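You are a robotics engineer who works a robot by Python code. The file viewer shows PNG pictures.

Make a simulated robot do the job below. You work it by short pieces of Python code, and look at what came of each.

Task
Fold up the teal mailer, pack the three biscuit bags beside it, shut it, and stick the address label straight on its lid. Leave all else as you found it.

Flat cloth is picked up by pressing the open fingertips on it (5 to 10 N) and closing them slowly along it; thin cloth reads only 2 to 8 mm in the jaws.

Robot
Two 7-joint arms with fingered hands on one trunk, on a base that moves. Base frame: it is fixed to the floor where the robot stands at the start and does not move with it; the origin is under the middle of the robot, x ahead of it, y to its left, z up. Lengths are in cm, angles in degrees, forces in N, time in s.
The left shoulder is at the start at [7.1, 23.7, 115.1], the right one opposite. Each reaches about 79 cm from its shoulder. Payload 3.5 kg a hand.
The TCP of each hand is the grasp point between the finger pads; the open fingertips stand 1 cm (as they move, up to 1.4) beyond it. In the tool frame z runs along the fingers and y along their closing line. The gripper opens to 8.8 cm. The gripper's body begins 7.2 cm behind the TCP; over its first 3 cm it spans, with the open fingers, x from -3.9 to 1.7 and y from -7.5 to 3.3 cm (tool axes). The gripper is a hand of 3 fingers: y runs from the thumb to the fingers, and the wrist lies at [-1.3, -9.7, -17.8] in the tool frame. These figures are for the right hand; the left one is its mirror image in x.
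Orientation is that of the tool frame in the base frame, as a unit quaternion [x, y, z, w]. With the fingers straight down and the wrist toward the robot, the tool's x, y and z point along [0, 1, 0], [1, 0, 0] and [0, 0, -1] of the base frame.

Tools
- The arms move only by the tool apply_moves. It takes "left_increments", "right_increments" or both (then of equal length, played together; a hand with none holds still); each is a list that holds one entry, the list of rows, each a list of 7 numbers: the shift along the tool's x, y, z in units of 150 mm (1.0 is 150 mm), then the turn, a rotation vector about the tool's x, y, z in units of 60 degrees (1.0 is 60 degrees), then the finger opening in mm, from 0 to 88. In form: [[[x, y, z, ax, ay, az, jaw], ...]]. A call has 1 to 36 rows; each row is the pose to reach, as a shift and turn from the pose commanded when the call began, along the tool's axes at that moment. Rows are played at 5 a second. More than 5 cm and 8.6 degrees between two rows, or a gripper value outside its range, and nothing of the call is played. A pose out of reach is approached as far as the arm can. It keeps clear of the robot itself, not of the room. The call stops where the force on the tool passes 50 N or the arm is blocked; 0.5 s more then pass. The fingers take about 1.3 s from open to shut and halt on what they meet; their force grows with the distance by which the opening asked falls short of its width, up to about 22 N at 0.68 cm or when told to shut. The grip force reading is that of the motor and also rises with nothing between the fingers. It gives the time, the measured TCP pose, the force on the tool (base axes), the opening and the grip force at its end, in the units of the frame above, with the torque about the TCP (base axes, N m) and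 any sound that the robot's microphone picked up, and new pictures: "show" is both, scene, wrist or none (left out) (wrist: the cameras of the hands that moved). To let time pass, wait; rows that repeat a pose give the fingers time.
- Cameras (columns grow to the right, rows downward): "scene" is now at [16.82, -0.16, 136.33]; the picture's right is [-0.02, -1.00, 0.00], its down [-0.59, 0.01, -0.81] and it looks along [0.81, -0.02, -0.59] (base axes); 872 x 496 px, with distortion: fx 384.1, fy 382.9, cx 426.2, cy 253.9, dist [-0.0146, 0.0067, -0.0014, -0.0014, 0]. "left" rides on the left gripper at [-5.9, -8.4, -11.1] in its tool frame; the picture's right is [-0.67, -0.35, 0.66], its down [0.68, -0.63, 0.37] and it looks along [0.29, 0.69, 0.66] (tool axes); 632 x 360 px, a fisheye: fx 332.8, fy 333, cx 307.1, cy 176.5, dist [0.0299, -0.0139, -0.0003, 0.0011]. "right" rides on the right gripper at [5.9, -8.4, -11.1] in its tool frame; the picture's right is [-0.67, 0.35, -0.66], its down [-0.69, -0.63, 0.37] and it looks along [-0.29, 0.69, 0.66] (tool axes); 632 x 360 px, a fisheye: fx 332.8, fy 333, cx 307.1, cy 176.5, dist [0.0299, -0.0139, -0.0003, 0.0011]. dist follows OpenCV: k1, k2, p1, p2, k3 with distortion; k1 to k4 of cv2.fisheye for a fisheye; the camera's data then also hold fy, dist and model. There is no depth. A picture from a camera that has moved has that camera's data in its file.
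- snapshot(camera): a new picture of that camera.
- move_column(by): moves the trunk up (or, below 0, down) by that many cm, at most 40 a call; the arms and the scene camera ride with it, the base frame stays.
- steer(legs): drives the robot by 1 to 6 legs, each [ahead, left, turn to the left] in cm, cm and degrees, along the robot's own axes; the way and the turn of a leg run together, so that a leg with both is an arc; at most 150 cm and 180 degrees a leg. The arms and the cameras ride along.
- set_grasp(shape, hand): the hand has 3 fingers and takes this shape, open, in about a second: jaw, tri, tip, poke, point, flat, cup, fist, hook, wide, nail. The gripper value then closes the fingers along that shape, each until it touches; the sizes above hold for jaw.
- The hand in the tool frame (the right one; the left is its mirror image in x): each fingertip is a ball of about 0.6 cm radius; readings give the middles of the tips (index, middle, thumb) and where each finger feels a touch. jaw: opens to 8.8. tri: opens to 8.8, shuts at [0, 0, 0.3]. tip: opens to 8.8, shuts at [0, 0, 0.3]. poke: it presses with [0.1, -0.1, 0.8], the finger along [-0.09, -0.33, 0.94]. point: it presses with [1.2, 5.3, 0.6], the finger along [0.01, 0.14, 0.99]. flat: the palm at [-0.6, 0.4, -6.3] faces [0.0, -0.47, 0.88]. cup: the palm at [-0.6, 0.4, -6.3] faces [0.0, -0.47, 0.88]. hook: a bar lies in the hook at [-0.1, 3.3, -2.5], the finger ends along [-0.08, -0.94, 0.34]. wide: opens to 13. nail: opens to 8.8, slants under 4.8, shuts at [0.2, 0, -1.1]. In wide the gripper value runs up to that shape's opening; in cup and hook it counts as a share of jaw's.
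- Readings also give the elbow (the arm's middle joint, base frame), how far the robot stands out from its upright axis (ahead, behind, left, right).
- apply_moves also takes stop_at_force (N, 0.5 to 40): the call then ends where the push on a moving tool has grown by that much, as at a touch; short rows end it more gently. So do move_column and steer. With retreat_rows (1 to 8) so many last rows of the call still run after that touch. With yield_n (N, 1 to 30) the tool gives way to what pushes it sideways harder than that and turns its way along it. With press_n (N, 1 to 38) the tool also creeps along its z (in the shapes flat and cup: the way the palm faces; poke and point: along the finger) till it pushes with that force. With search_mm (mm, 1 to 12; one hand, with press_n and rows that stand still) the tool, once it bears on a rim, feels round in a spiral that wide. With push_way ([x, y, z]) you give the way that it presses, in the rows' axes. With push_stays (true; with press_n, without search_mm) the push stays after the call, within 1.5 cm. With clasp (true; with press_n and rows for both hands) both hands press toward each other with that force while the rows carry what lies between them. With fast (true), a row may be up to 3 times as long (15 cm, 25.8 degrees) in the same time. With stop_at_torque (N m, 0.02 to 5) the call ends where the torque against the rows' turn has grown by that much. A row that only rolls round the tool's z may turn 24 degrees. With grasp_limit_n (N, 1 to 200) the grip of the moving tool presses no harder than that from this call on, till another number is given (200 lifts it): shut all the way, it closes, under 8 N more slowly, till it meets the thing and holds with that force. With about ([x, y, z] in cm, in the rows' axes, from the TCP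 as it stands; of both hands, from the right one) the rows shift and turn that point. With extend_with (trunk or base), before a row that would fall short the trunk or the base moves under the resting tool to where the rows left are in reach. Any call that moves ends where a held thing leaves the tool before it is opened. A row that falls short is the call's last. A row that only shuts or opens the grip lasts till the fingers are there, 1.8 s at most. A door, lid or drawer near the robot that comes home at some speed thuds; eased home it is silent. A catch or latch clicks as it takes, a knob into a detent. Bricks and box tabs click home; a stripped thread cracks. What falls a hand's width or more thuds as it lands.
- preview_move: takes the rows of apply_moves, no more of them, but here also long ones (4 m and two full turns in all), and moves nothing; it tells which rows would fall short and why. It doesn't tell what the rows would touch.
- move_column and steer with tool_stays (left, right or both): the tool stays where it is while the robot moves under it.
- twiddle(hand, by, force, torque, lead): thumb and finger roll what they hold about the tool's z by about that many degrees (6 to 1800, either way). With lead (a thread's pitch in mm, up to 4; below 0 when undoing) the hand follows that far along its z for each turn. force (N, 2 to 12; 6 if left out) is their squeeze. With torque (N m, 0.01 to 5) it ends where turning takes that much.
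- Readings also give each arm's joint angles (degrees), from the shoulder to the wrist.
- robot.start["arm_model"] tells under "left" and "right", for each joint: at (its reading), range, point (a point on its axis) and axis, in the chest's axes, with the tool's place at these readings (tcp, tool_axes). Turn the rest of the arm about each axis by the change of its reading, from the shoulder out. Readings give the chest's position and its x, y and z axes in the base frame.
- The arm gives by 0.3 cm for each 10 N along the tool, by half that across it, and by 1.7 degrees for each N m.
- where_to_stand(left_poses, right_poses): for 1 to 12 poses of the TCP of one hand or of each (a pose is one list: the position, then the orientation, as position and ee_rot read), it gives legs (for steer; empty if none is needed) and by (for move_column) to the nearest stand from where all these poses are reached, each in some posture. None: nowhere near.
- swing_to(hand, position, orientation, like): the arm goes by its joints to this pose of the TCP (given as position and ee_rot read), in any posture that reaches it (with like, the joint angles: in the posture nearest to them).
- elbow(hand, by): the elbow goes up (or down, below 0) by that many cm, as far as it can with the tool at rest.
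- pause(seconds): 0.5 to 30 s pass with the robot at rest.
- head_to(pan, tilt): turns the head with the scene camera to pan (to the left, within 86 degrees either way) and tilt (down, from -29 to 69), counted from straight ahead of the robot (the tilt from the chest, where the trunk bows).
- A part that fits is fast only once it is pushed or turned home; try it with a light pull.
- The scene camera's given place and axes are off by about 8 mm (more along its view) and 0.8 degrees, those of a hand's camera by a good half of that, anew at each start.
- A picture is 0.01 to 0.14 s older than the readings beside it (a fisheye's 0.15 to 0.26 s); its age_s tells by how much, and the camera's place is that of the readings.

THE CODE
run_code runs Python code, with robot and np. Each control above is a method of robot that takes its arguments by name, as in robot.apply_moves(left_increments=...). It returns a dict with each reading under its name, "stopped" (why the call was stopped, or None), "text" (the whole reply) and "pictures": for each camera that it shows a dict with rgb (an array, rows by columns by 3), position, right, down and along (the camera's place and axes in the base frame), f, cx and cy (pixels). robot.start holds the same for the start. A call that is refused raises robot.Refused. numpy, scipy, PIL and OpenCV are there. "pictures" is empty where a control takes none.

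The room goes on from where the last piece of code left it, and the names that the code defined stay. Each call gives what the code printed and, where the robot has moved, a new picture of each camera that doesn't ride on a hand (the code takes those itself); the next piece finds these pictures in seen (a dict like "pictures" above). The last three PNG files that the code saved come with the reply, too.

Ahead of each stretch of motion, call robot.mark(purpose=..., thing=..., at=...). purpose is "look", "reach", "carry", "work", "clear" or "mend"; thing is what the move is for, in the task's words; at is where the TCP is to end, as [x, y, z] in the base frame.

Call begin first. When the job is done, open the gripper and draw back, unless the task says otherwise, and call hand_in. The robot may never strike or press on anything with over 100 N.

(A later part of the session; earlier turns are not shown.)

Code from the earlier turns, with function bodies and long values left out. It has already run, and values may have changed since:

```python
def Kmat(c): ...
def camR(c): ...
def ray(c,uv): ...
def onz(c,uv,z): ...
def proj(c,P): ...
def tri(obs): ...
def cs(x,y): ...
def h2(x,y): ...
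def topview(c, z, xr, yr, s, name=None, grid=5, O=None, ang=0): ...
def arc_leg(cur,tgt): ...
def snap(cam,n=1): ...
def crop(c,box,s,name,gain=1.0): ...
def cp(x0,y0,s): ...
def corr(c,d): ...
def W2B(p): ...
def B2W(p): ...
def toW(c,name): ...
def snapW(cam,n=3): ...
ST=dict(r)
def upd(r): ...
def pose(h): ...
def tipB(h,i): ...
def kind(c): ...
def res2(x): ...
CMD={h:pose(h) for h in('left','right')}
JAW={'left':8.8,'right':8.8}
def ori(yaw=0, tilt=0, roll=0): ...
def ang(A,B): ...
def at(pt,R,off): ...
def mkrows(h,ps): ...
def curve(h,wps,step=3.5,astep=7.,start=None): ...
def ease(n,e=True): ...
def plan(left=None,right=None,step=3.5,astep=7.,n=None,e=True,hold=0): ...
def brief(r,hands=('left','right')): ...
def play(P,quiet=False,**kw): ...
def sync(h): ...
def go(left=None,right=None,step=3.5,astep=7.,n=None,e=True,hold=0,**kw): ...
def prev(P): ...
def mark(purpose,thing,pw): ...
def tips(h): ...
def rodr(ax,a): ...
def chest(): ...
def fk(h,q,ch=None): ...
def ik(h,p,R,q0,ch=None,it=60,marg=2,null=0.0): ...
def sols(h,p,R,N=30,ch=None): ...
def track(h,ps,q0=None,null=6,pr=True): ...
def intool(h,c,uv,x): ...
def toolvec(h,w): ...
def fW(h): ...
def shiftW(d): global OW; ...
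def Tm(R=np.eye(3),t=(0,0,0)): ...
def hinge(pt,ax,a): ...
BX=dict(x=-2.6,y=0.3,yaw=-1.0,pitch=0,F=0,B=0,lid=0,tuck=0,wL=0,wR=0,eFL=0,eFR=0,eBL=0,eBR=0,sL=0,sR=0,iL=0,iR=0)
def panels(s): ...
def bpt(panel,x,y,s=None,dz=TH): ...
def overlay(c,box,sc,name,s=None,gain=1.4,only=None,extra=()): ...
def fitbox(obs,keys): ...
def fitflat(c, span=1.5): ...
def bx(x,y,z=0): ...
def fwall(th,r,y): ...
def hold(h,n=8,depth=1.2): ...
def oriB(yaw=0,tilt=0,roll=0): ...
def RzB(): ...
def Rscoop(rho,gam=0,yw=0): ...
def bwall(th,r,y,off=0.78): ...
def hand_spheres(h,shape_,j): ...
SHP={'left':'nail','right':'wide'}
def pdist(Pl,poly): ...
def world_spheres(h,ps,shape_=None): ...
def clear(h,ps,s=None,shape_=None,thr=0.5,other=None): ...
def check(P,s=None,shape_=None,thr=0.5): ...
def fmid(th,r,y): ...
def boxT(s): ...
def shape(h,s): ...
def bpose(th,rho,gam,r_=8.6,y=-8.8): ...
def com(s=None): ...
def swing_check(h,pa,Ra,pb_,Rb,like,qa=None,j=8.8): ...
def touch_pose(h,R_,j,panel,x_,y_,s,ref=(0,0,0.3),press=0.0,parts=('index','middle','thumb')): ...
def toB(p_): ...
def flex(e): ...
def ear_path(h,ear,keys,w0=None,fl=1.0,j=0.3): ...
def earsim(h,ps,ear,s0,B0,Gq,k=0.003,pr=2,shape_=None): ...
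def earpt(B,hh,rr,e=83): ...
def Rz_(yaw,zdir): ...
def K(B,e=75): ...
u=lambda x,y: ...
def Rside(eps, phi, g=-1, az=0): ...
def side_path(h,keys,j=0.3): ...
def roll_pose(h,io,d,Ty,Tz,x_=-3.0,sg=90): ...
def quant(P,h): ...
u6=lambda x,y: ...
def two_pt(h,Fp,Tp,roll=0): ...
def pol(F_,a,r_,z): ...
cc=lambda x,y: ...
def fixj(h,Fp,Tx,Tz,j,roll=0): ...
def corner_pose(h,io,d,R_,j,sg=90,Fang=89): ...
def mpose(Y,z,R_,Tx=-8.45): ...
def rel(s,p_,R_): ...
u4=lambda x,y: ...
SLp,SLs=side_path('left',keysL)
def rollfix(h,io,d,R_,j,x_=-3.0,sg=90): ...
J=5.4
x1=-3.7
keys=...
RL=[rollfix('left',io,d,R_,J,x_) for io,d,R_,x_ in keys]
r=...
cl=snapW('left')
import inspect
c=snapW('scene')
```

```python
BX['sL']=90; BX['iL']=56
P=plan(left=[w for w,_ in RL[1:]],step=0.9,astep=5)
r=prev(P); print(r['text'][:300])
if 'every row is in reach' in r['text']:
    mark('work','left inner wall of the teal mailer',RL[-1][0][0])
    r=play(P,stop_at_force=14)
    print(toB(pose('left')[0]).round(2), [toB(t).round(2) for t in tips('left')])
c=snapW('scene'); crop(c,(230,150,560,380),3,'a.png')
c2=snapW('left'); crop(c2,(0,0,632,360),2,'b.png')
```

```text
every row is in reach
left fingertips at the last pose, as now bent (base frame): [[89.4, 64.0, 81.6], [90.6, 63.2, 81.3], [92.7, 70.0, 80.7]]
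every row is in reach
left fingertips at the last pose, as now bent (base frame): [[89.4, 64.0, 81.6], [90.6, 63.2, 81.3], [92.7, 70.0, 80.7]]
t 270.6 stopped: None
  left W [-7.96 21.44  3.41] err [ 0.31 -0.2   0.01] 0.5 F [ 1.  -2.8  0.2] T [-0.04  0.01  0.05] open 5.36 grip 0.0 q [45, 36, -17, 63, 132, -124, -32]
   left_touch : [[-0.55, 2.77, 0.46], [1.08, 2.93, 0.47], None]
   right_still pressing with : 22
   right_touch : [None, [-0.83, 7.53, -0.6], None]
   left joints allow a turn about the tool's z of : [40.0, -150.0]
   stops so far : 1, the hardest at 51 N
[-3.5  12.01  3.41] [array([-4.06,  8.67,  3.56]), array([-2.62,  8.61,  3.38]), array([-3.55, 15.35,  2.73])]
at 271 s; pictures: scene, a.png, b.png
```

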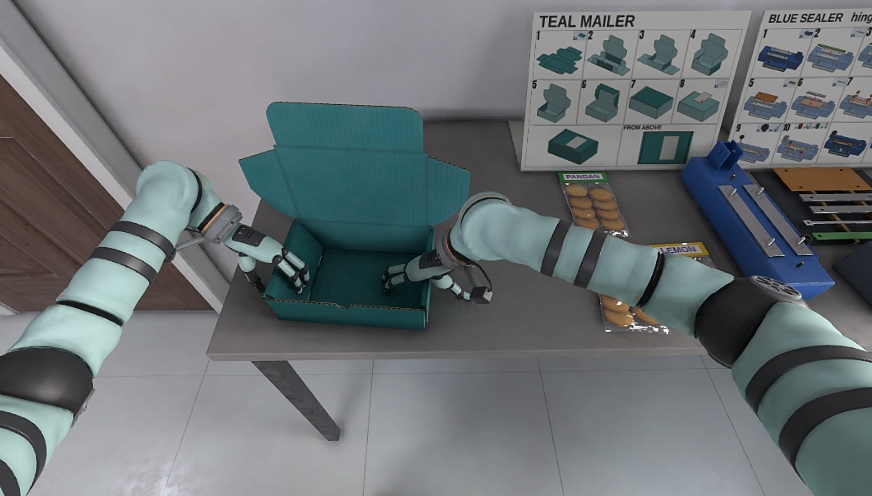

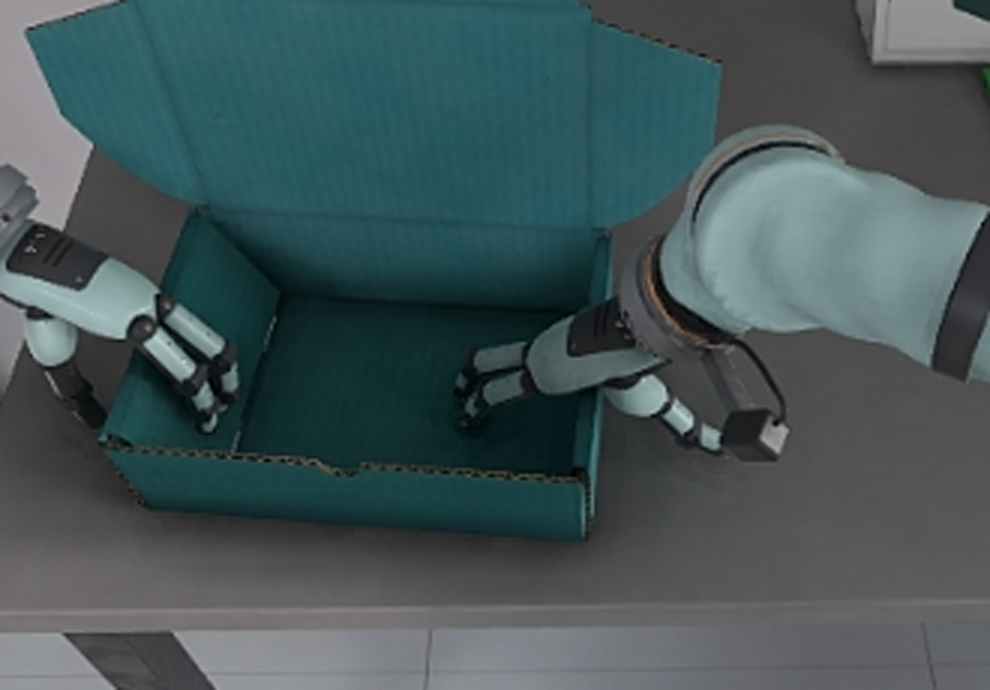

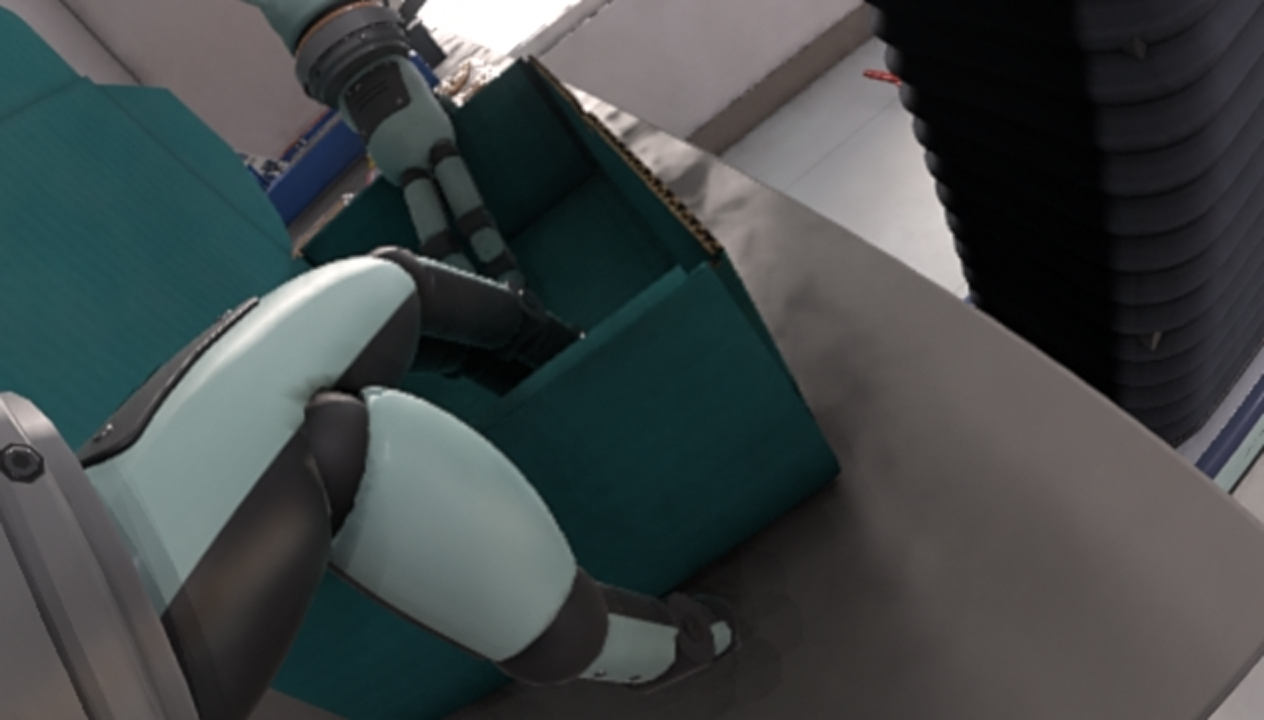

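```python
BX['iL']=157
overlay(c,(230,150,560,380),4,'a.png',BX)
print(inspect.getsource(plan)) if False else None
```

```text
at 271 s; pictures: a.png
```

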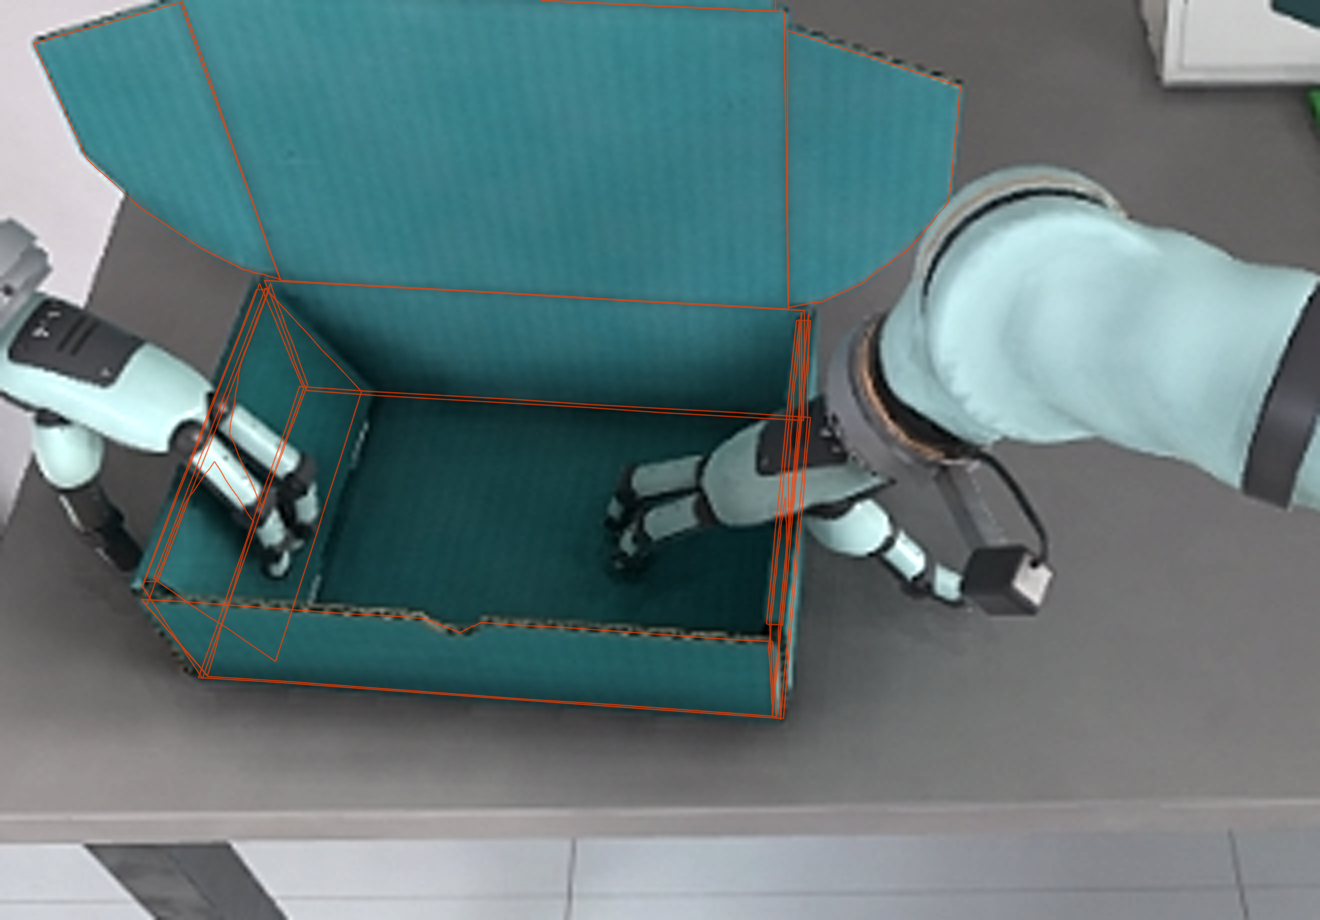

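```python
p0=CMD['left'][0] if isinstance(CMD['left'],tuple) else None
Rg=oriB(-90,7,-24)
wp=[(bx(-3.75,12.0,3.3),oriB(-90,7.5,-19),2.8),(bx(-3.7,11.8,3.2),Rg,0.0)]
P=plan(left=wp,step=0.9,astep=2.0,hold=2)
r=prev(P); print(r['text'][:200], len(P['left']) if isinstance(P,dict) else '')
if 'every row is in reach' in r['text']:
    mark('work','left inner wall of the teal mailer',wp[-1][0])
    r=play(P)
    print(toB(pose('left')[0]).round(2), [toB(t).round(2) for t in tips('left')])
c=snapW('scene'); BX['iL']=178; overlay(c,(230,150,560,380),3,'a.png',BX)
c2=snapW('left'); crop(c2,(0,0,632,360),2,'b.png')
```

```text
every row is in reach
left fingertips at the last pose, as now bent (base frame): [[89.4, 63.7, 81.3], [90.6, 63.0, 80.8], [92.6, 69.6, 80.5]]
every row is in reach
left fingertips at the last pose, as now bent (base frame): [[89.4, 63.7, 81.3], [90.6, 63.0, 80.8], [92.6, 69.6, 80.5]] 9
t 272.5 stopped: None
  left W [-8.06 21.02  3.36] err [ 0.12 -0.23  0.16] 0.2 F [ 0.5 -2.5  4. ] T [-0.04 -0.11  0.  ] open 2.61 grip 22.2 q [53, 34, -24, 49, 140, -132, -26]
   left_mean force : [-0.79, -2.18, 3.59]
   left_touch : [[-0.54, 1.71, 0.24], [1.02, 1.76, 0.39], [-0.08, -0.61, -0.01]]
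   right_mean force : [3.05, 2.09, 21.29]
   right_still pressing with : 22
   right_touch : [None, [-0.77, 7.53, -0.61], None]
   left joints allow a turn about the tool's z of : [20.0, -200.0]
   stops so far : 1, the hardest at 51 N
[-3.56 11.59  3.36] [array([-4.07,  9.61,  3.53]), array([-2.8 ,  9.35,  2.97]), array([-3.7 , 12.44,  3.29])]
at 273 s; pictures: scene, a.png, b.png
```

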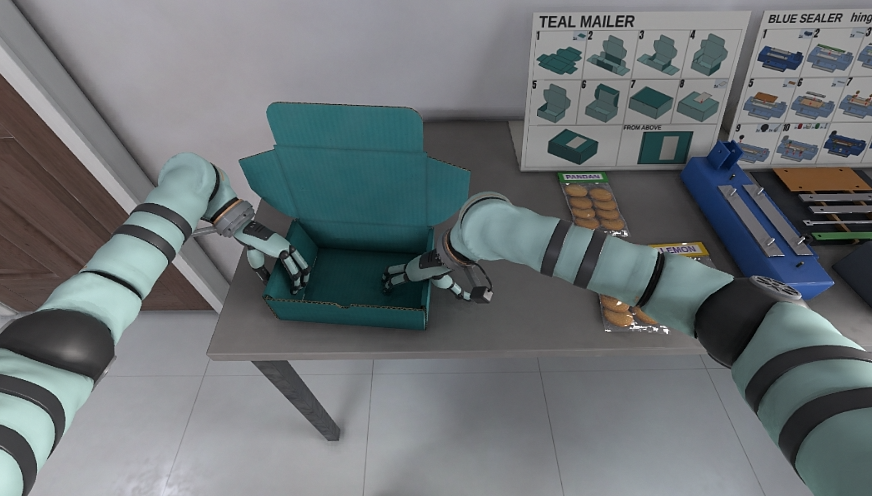

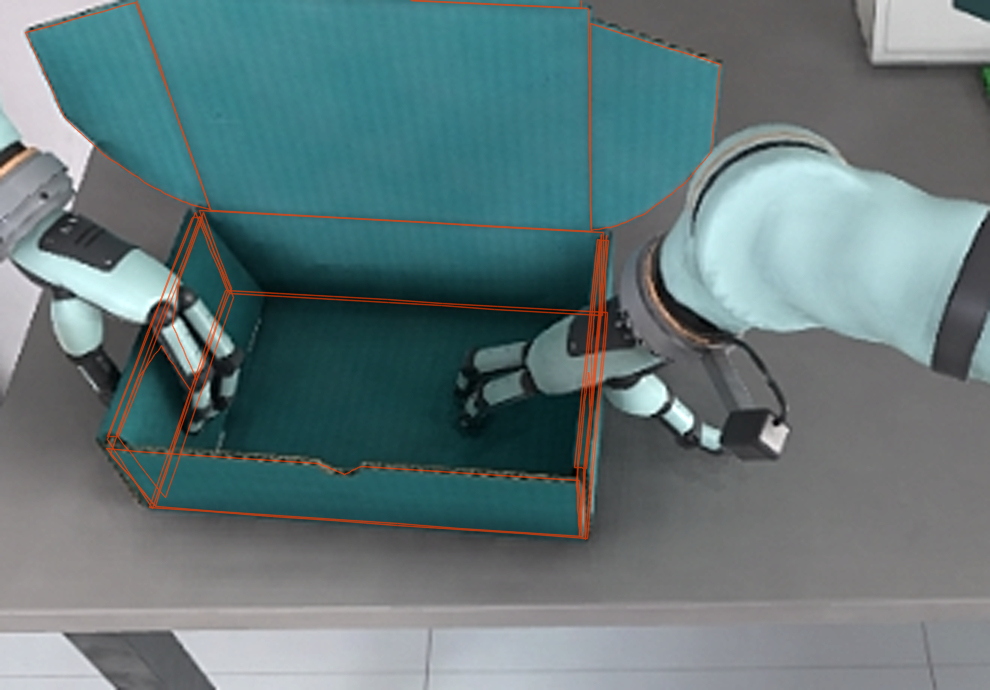

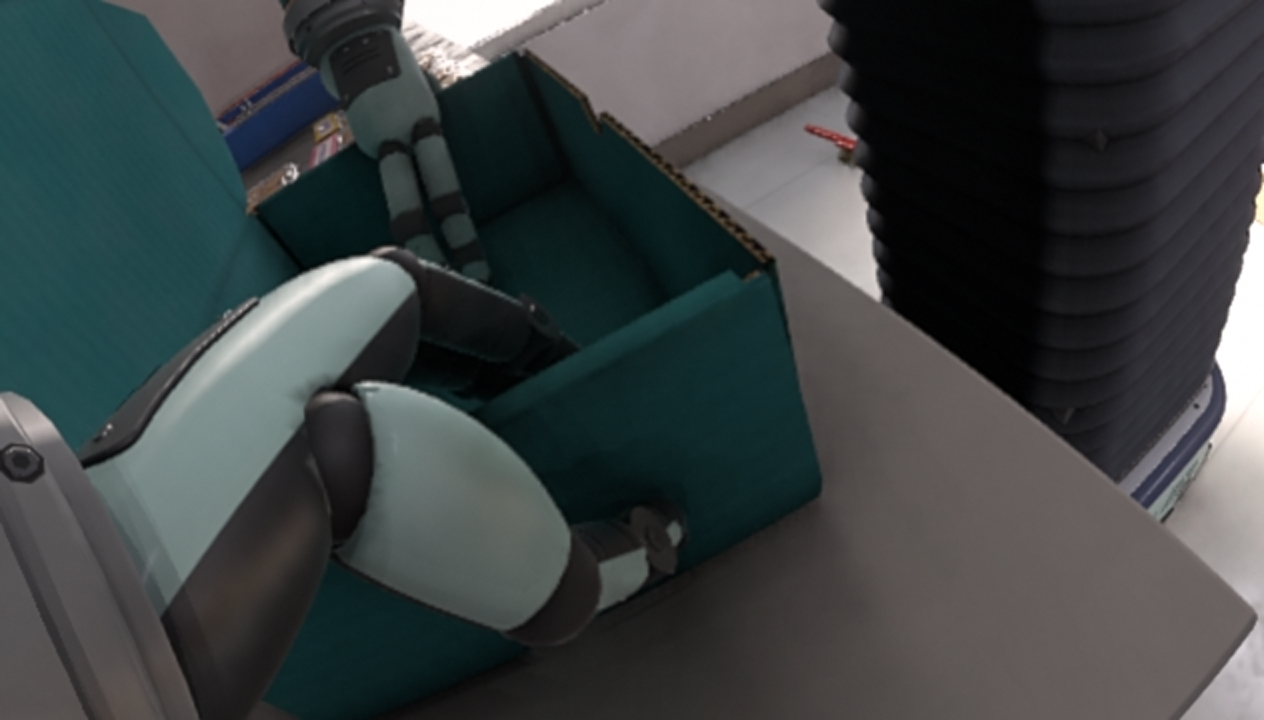

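```python
BX['iL']=163
c=snapW('scene'); crop(c,(245,205,345,330),8,'a.png',gain=2.0); overlay(c,(245,205,345,330),8,'b.png',BX,gain=2.0)
c3=snapW('right'); crop(c3,(0,0,632,360),2,'c.png',gain=1.6)
```

```text
at 273 s; pictures: a.png, b.png, c.png
```

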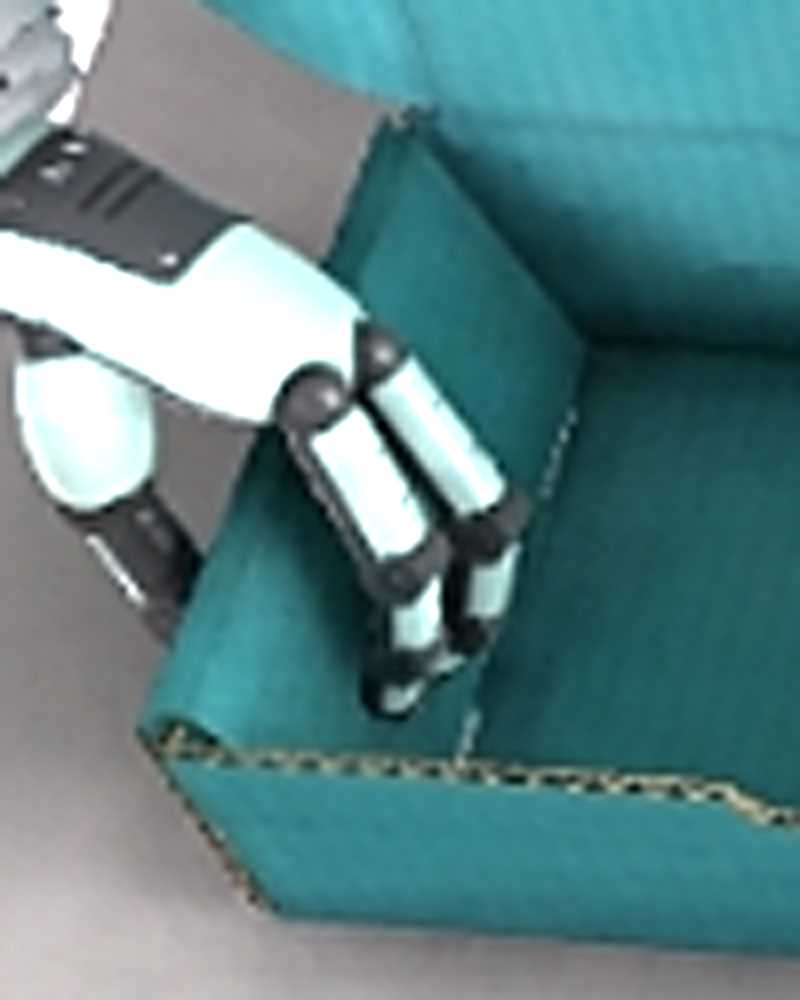

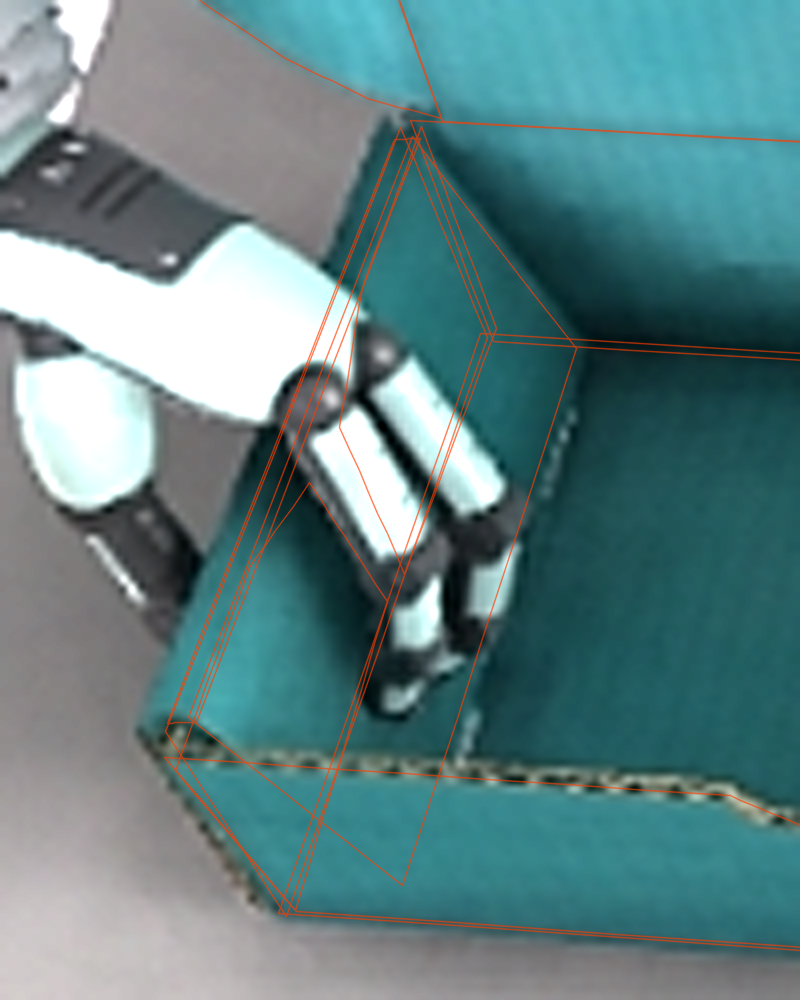

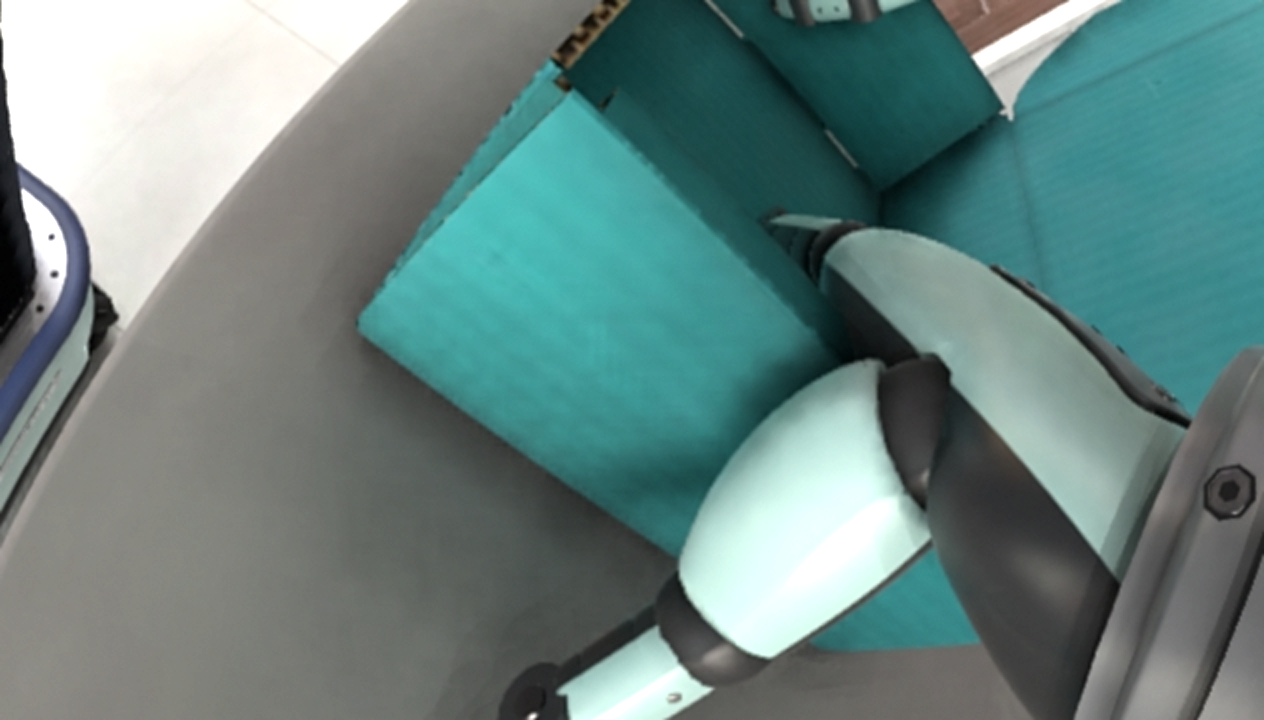

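```python
P=plan(left=[(bx(-3.7,11.85,3.45),oriB(-90,19,-20),0.0)],step=0.9,astep=2.5,hold=2)
r=prev(P); print(r['text'][:200])
if 'every row is in reach' in r['text']:
    mark('work','left inner wall of the teal mailer',bx(-3.7,11.85,3.45))
    r=play(P)
    print(toB(pose('left')[0]).round(2), [toB(t).round(2) for t in tips('left')])
c=snapW('scene'); crop(c,(245,205,345,330),8,'a.png',gain=2.0)
c3=snapW('right'); crop(c3,(250,0,632,200),3,'c.png',gain=1.6)
```

```text
every row is in reach
left fingertips at the last pose, as now bent (base frame): [[90.0, 65.0, 81.9], [91.2, 64.1, 81.5], [91.6, 67.4, 81.1]]
every row is in reach
left fingertips at the last pose, as now bent (base frame): [[90.0, 65.0, 81.9], [91.2, 64.1, 81.5], [91.6, 67.4, 81.1]]
t 274.4 stopped: None
  left W [-8.11 21.38  3.28] err [ 0.07  0.08 -0.17] 0.3 F [-0.7  3.8 -1.3] T [ 0.08 -0.05  0.01] open 1.67 grip 21.7 q [51, 34, -18, 45, 146, -134, -34]
   left_mean force : [0.91, 3.91, -0.69]
   left_touch : [[-0.53, 1.14, 0.23], [0.92, 0.99, 0.1], [-0.05, -0.23, 0.05]]
   right_mean force : [1.87, 1.86, 21.38]
   right_still pressing with : 22
   right_touch : [None, [-0.83, 7.46, -0.62], None]
   left joints allow a turn about the tool's z of : [20.0, -210.0]
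   stops so far : 1, the hardest at 51 N
[-3.64 11.93  3.28] [array([-4.21, 10.51,  3.68]), array([-2.83, 10.48,  3.22]), array([-3.82, 12.41,  3.27])]
at 275 s; pictures: scene, a.png, c.png
```

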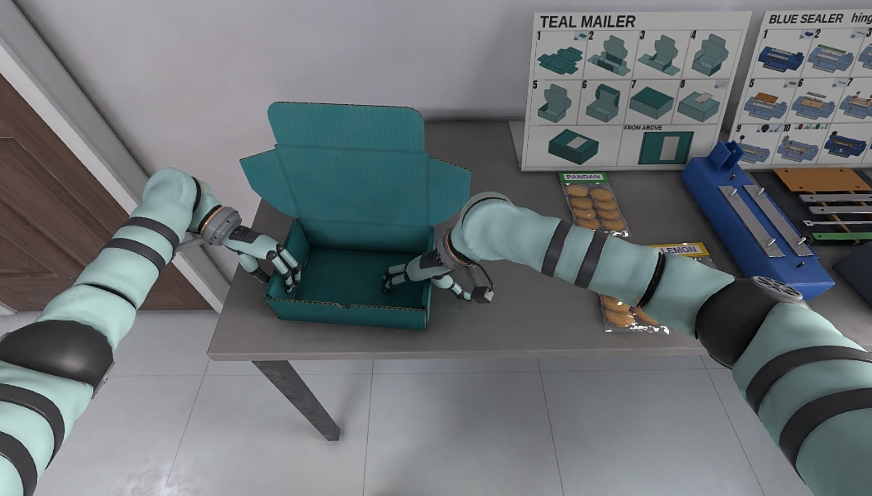

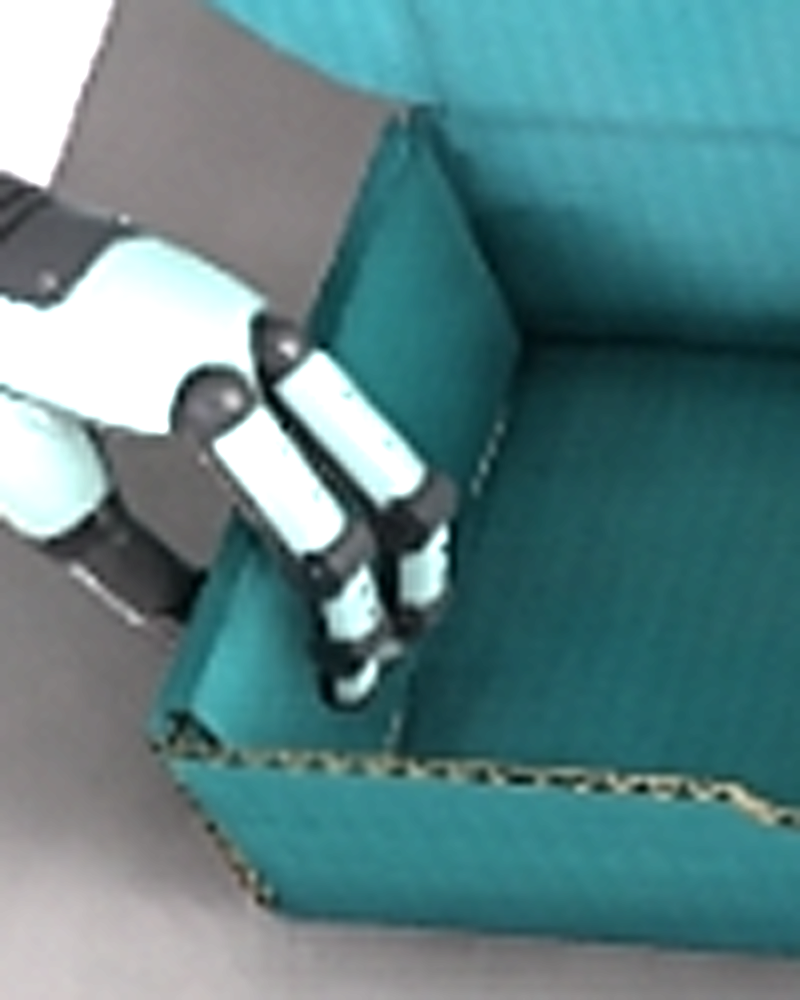

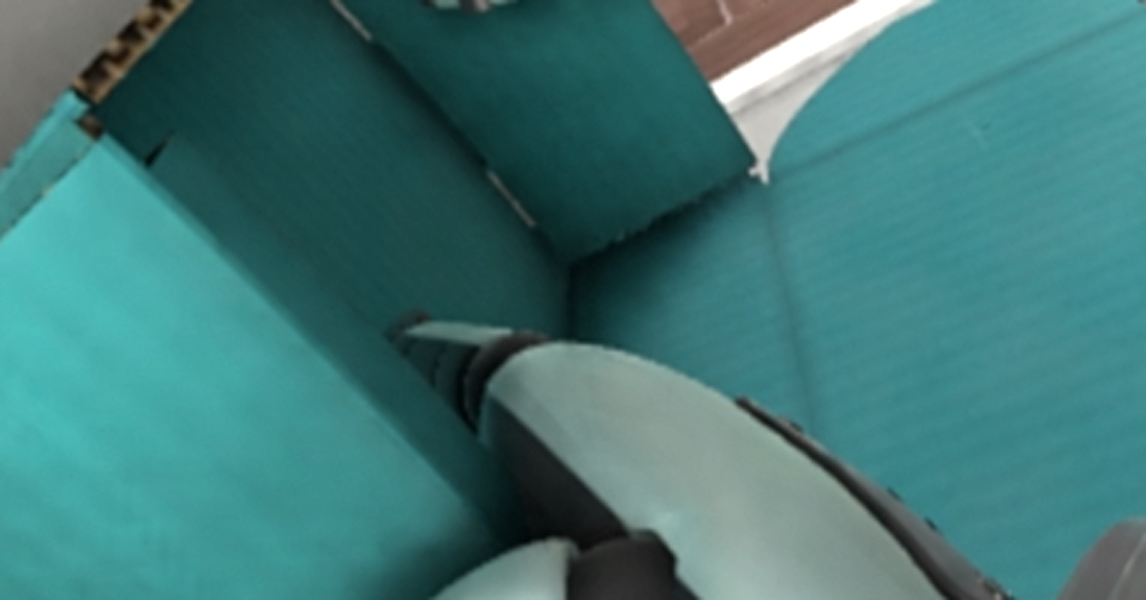

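```python
BX['iL']=175
for t in (7,19,23,27):
    for z in (3.4,2.6):
        print(t,z,clear('left',(bx(-3.7,11.95,z),oriB(-90,t,-20),1.0),BX,thr=0.6))
print(ST['left'].keys() if isinstance(ST,dict) and 'left' in ST else type(ST))
```

```text
7 3.4 {('index', 'eFL'): 0.1, ('middle', 'eFL'): 0.1, ('thumb', 'eFL'): 0.5, ('index', 'sL'): 0.4, ('middle', 'sL'): 0.4, ('thumb', 'sL'): 0.2, ('index', 'pL'): 0.5, ('index', 'iL'): -0.6, ('middle', 'iL'): -0.5}
7 2.6 {('index', 'eFL'): 0.1, ('middle', 'eFL'): 0.1, ('thumb', 'eFL'): 0.5, ('index', 'sL'): 0.4, ('middle', 'sL'): 0.4, ('thumb', 'sL'): 0.2, ('palm', 'sL'): 0.5, ('index', 'pL'): 0.3, ('palm', 'pL'): 0.4, ('index', 'iL'): -0.6, ('middle', 'iL'): -0.6, ('palm', 'iL'): 0.4}
19 3.4 {('index', 'eFL'): 0.0, ('middle', 'eFL'): 0.2, ('thumb', 'eFL'): 0.4, ('index', 'sL'): 0.3, ('middle', 'sL'): 0.5, ('thumb', 'sL'): 0.1, ('index', 'pL'): -0.1, ('middle', 'pL'): 0.2, ('index', 'iL'): -0.6, ('middle', 'iL'): -0.5}
19 2.6 {('index', 'eFL'): -0.0, ('middle', 'eFL'): 0.2, ('thumb', 'eFL'): 0.4, ('index', 'sL'): -0.1, ('middle', 'sL'): 0.5, ('thumb', 'sL'): 0.1, ('palm', 'sL'): 0.6, ('index', 'pL'): -0.7, ('middle', 'pL'): -0.1, ('palm', 'pL'): 0.6, ('index', 'iL'): -0.7, ('middle', 'iL'): -0.5}
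23 3.4 {('index', 'eFL'): -0.2, ('middle', 'eFL'): 0.2, ('thumb', 'eFL'): 0.4, ('index', 'sL'): 0.1, ('middle', 'sL'): 0.5, ('thumb', 'sL'): 0.1, ('index', 'pL'): -0.3, ('middle', 'pL'): 0.1, ('index', 'iL'): -0.6, ('middle', 'iL'): -0.4}
23 2.6 {('index', 'eFL'): -0.2, ('middle', 'eFL'): 0.2, ('thumb', 'eFL'): 0.4, ('index', 'sL'): -0.4, ('middle', 'sL'): 0.1, ('thumb', 'sL'): 0.1, ('index', 'pL'): -0.7, ('middle', 'pL'): -0.4, ('index', 'iL'): -0.7, ('middle', 'iL'): -0.5}
27 3.4 {('index', 'eFL'): -0.5, ('middle', 'eFL'): 0.2, ('thumb', 'eFL'): 0.4, ('index', 'sL'): -0.2, ('middle', 'sL'): 0.3, ('thumb', 'sL'): 0.1, ('index', 'pL'): -0.5, ('middle', 'pL'): -0.0, ('index', 'iL'): -0.8, ('middle', 'iL'): -0.4}
27 2.6 {('index', 'eFL'): -0.5, ('middle', 'eFL'): 0.2, ('thumb', 'eFL'): 0.4, ('index', 'sL'): -0.7, ('middle', 'sL'): -0.2, ('thumb', 'sL'): 0.1, ('index', 'pL'): -0.7, ('middle', 'pL'): -0.7, ('index', 'iL'): -0.9, ('middle', 'iL'): -0.7}
<class 'dict'>
at 275 s; pictures: none, as the robot has not moved
```

```python
P=plan(left=[(bx(-3.7,12.35,3.45),oriB(-90,24.5,-20),0.0)],step=0.3,astep=2.5,hold=2)
r=prev(P); print(r['text'][:200])
if 'every row is in reach' in r['text']:
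    mark('work','left inner wall of the teal mailer',bx(-3.7,12.35,3.45))
    r=play(P)
    print(toB(pose('left')[0]).round(2), [toB(t).round(2) for t in tips('left')])
c=snapW('scene'); crop(c,(245,205,345,330),8,'a.png',gain=2.0)
c3=snapW('right'); crop(c3,(250,0,632,200),3,'c.png',gain=1.6)
```

```text
every row is in reach
left fingertips at the last pose, as now bent (base frame): [[90.5, 66.0, 81.8], [91.6, 65.3, 81.5], [91.5, 67.5, 81.2]]
every row is in reach
left fingertips at the last pose, as now bent (base frame): [[90.5, 66.0, 81.8], [91.6, 65.3, 81.5], [91.5, 67.5, 81.2]]
t 275.8 stopped: None
  left W [-8.1  21.43  3.31] err [ 0.03 -0.36 -0.14] 1.6 F [-3.9 -8.6  0.9] T [ 0.9  -0.15 -0.19] open 1.47 grip 21.9 q [52, 33, -18, 39, 150, -137, -37]
   left_mean force : [-5.66, -6.38, 0.83]
   left_touch : [[-0.6, 2.4, -3.73], [0.87, 0.95, 0.09], [-0.08, -0.28, 0.11]]
   right_mean force : [3.55, 4.94, 20.66]
   right_still pressing with : 22
   right_touch : [None, [-0.81, 7.45, -0.6], None]
   left joints allow a turn about the tool's z of : [10.0, -210.0]
   stops so far : 1, the hardest at 51 N
[-3.63 11.99  3.31] [array([-4.09, 10.78,  3.69]), array([-2.84, 10.6 ,  3.35]), array([-3.82, 12.53,  3.18])]
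at 276 s; pictures: scene, a.png, c.png
```

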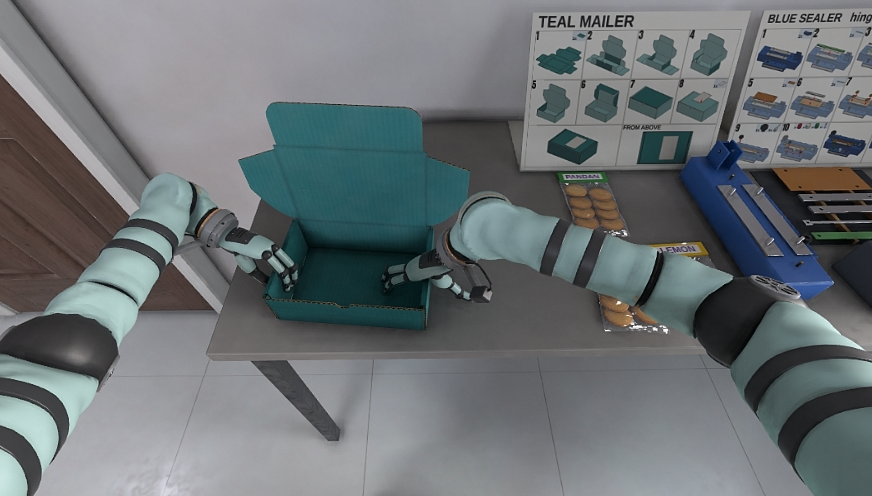

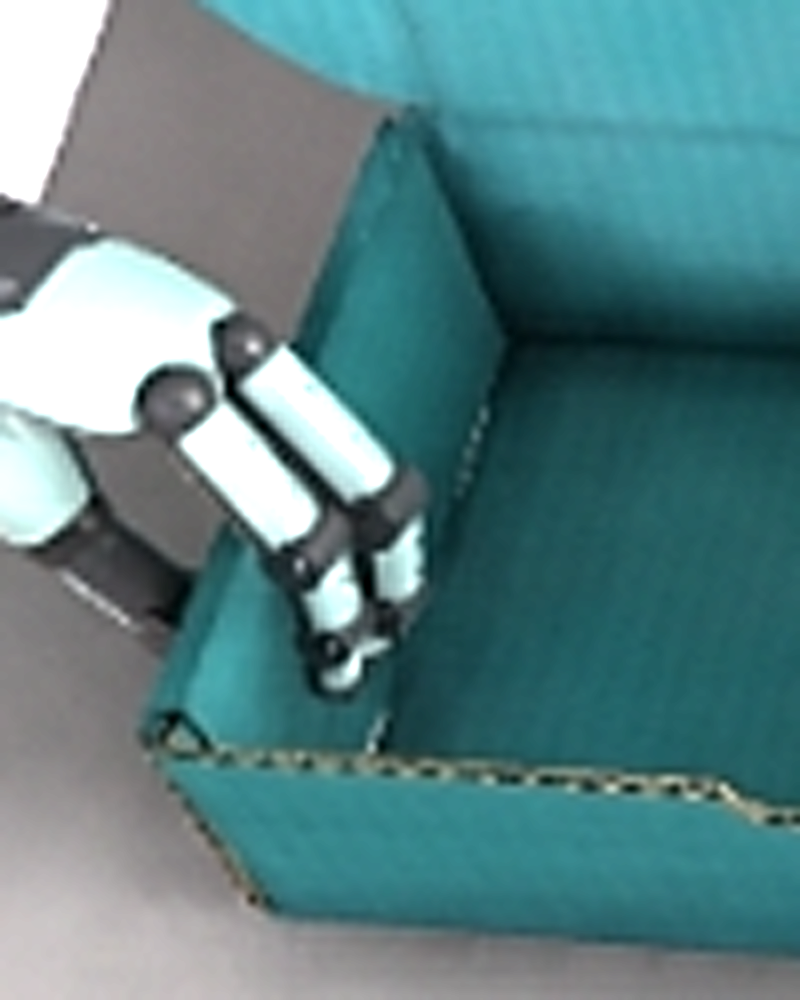

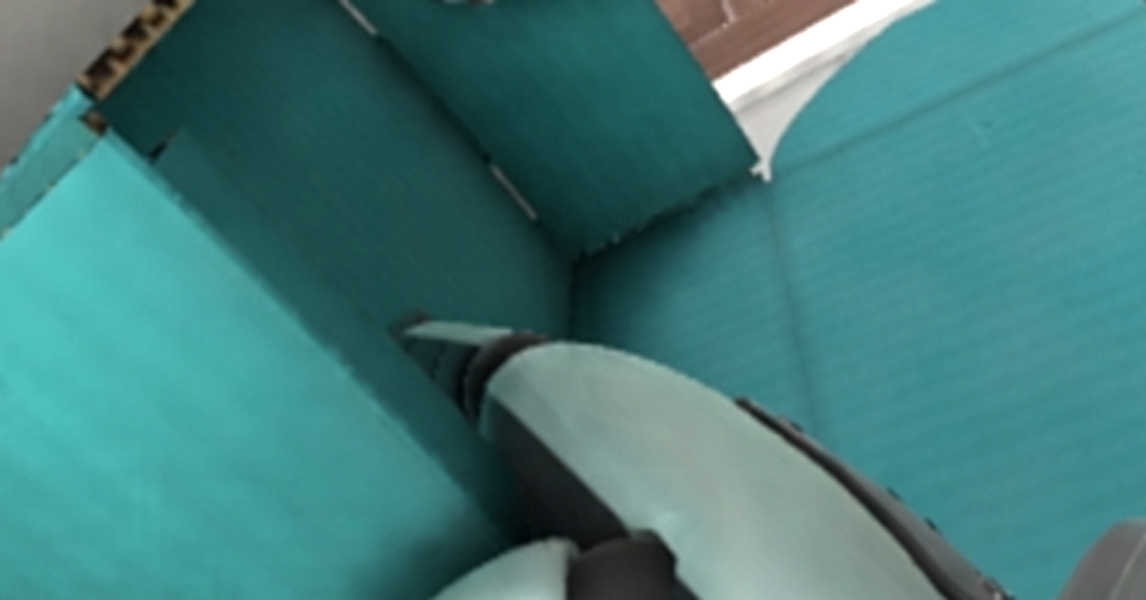

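```python
P=plan(left=[(bx(-3.7,11.85,3.2),oriB(-90,13,-22),0.0),(bx(-3.7,11.85,2.35),oriB(-90,7,-24),0.0)],step=0.4,astep=3.5,hold=1)
r=prev(P); print(r['text'][:200])
if 'every row is in reach' in r['text']:
    mark('work','left inner wall of the teal mailer',bx(-3.7,11.85,2.35))
    r=play(P,grasp_limit_n=4.5,stop_at_force=25)
    print(toB(pose('left')[0]).round(2), [toB(t).round(2) for t in tips('left')])
c=snapW('scene'); crop(c,(245,205,345,330),8,'a.png',gain=2.0)
c3=snapW('right'); crop(c3,(250,0,632,200),3,'c.png',gain=1.6)
```

```text
every row is in reach
left fingertips at the last pose, as now bent (base frame): [[90.5, 65.5, 80.4], [91.4, 65.0, 79.9], [91.3, 67.1, 80.3]]
every row is in reach
left fingertips at the last pose, as now bent (base frame): [[90.5, 65.5, 80.4], [91.4, 65.0, 79.9], [91.3, 67.1, 80.3]]
t 277.9 stopped: None
  left W [-7.95 21.23  2.51] err [ 0.23 -0.07  0.16] 0.3 F [0.9 3.  4.9] T [-0.03 -0.06 -0.04] open 1.17 grip 4.3 q [53, 34, -24, 47, 139, -132, -28]
   left_touch : [[-0.51, 0.83, 0.34], [0.84, 0.76, 0.32], [-0.13, -0.28, 0.23]]
   right_still pressing with : 22
   right_touch : [None, [-0.76, 7.39, -0.62], None]
   left joints allow a turn about the tool's z of : [20.0, -200.0]
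   stops so far : 1, the hardest at 51 N
[-3.46 11.81  2.51] [array([-4.06, 10.47,  2.52]), array([-2.8 , 10.39,  2.02]), array([-3.51, 12.58,  2.37])]
at 278 s; pictures: scene, a.png, c.png
```

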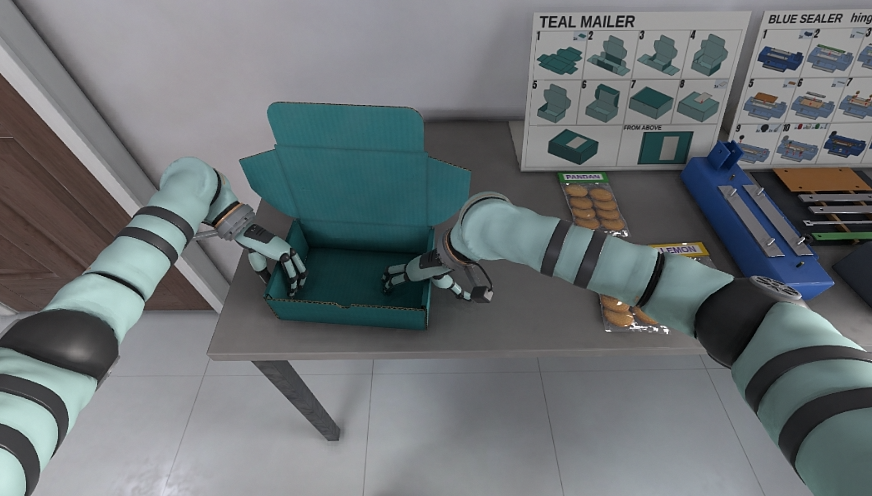

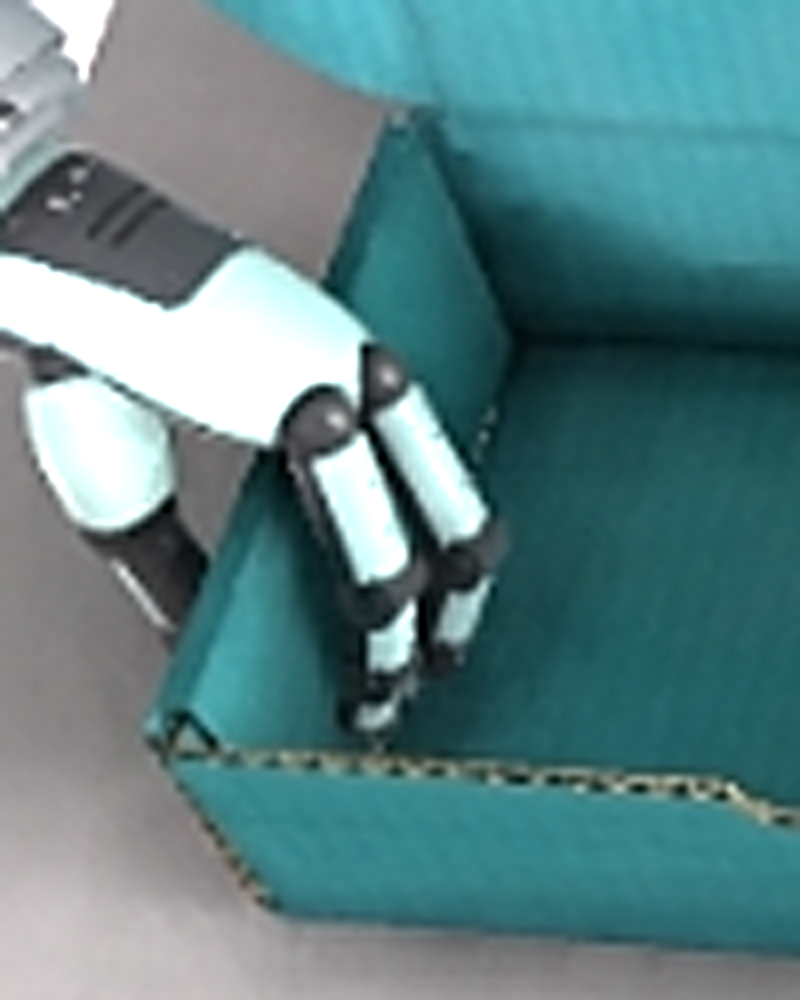

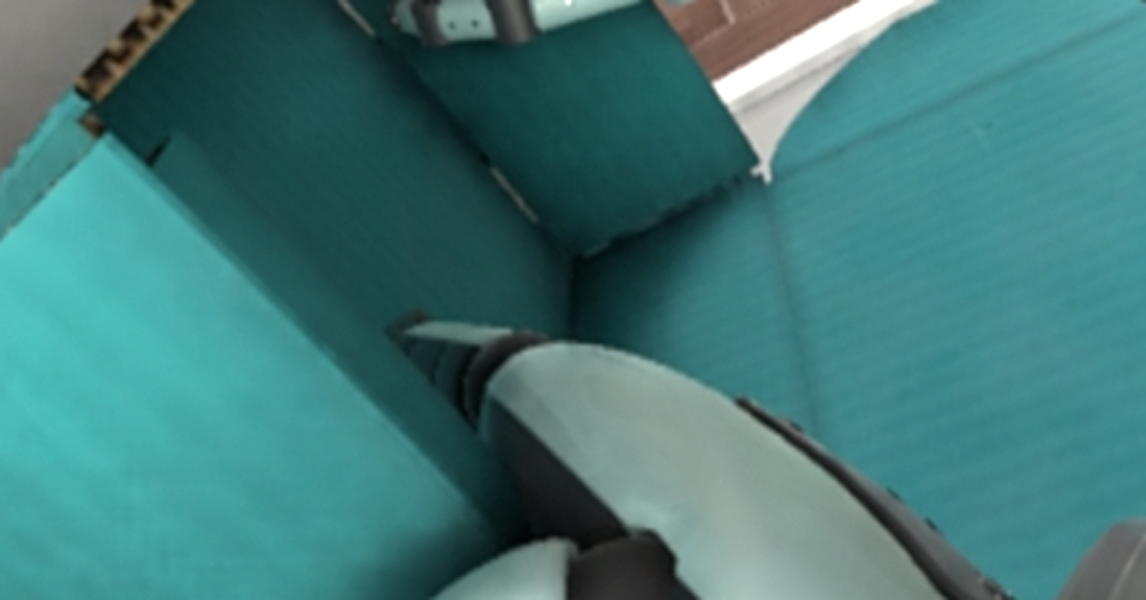

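```python
P=plan(left=[(bx(-3.7,12.0,2.1),oriB(-90,7,-24),0.0),(bx(-3.7,12.05,2.1),oriB(-90,3.5,-24),0.0)],n=6,hold=3)
r=prev(P); print(r['text'][:60])
if 'every row is in reach' in r['text']:
    mark('work','left inner wall of the teal mailer',bx(-3.7,12.0,1.8))
    r=play(P,press_n=32,push_way=toolvec('left',(0,0,-1)))
    print(toB(pose('left')[0]).round(2), [toB(t).round(2) for t in tips('left')])
c=snapW('scene'); crop(c,(245,205,345,330),8,'a.png',gain=2.0)
c3=snapW('right'); crop(c3,(250,0,632,200),3,'c.png',gain=1.6)
```

```text
every row is in reach
left fingertips at the last pose, as now bent (base frame): [[90.3, 65.8, 79.9], [91.5, 65.2, 79.4], [91.6, 67.5, 79.9]]
every row is in reach
left fingertips at the last pose, as n
t 279.9 stopped: None
  left W [-7.5  21.19  1.65] err [ 0.66 -0.31 -0.45] 2.7 F [-3.1 -2.  32. ] T [-0.11 -1.14 -0.07] open 1.28 grip 4.5 q [53, 33, -23, 48, 133, -128, -32]
   left_mean force : [-3.99, -0.94, 30.5]
   left_touch : [[-0.59, 0.77, 0.25], [0.9, 0.7, 0.27], [-0.24, -0.39, 0.19]]
   right_mean force : [6.8, 3.6, 20.64]
   right_still pressing with : 22
   right_touch : [None, [-0.74, 7.48, -0.59], None]
   left joints allow a turn about the tool's z of : [10.0, -200.0]
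   stops so far : 1, the hardest at 51 N
[-3.01 11.8   1.65] [array([-3.61, 10.53,  1.73]), array([-2.24, 10.58,  1.09]), array([-3.22, 12.65,  1.52])]
at 280 s; pictures: scene, a.png, c.png
```

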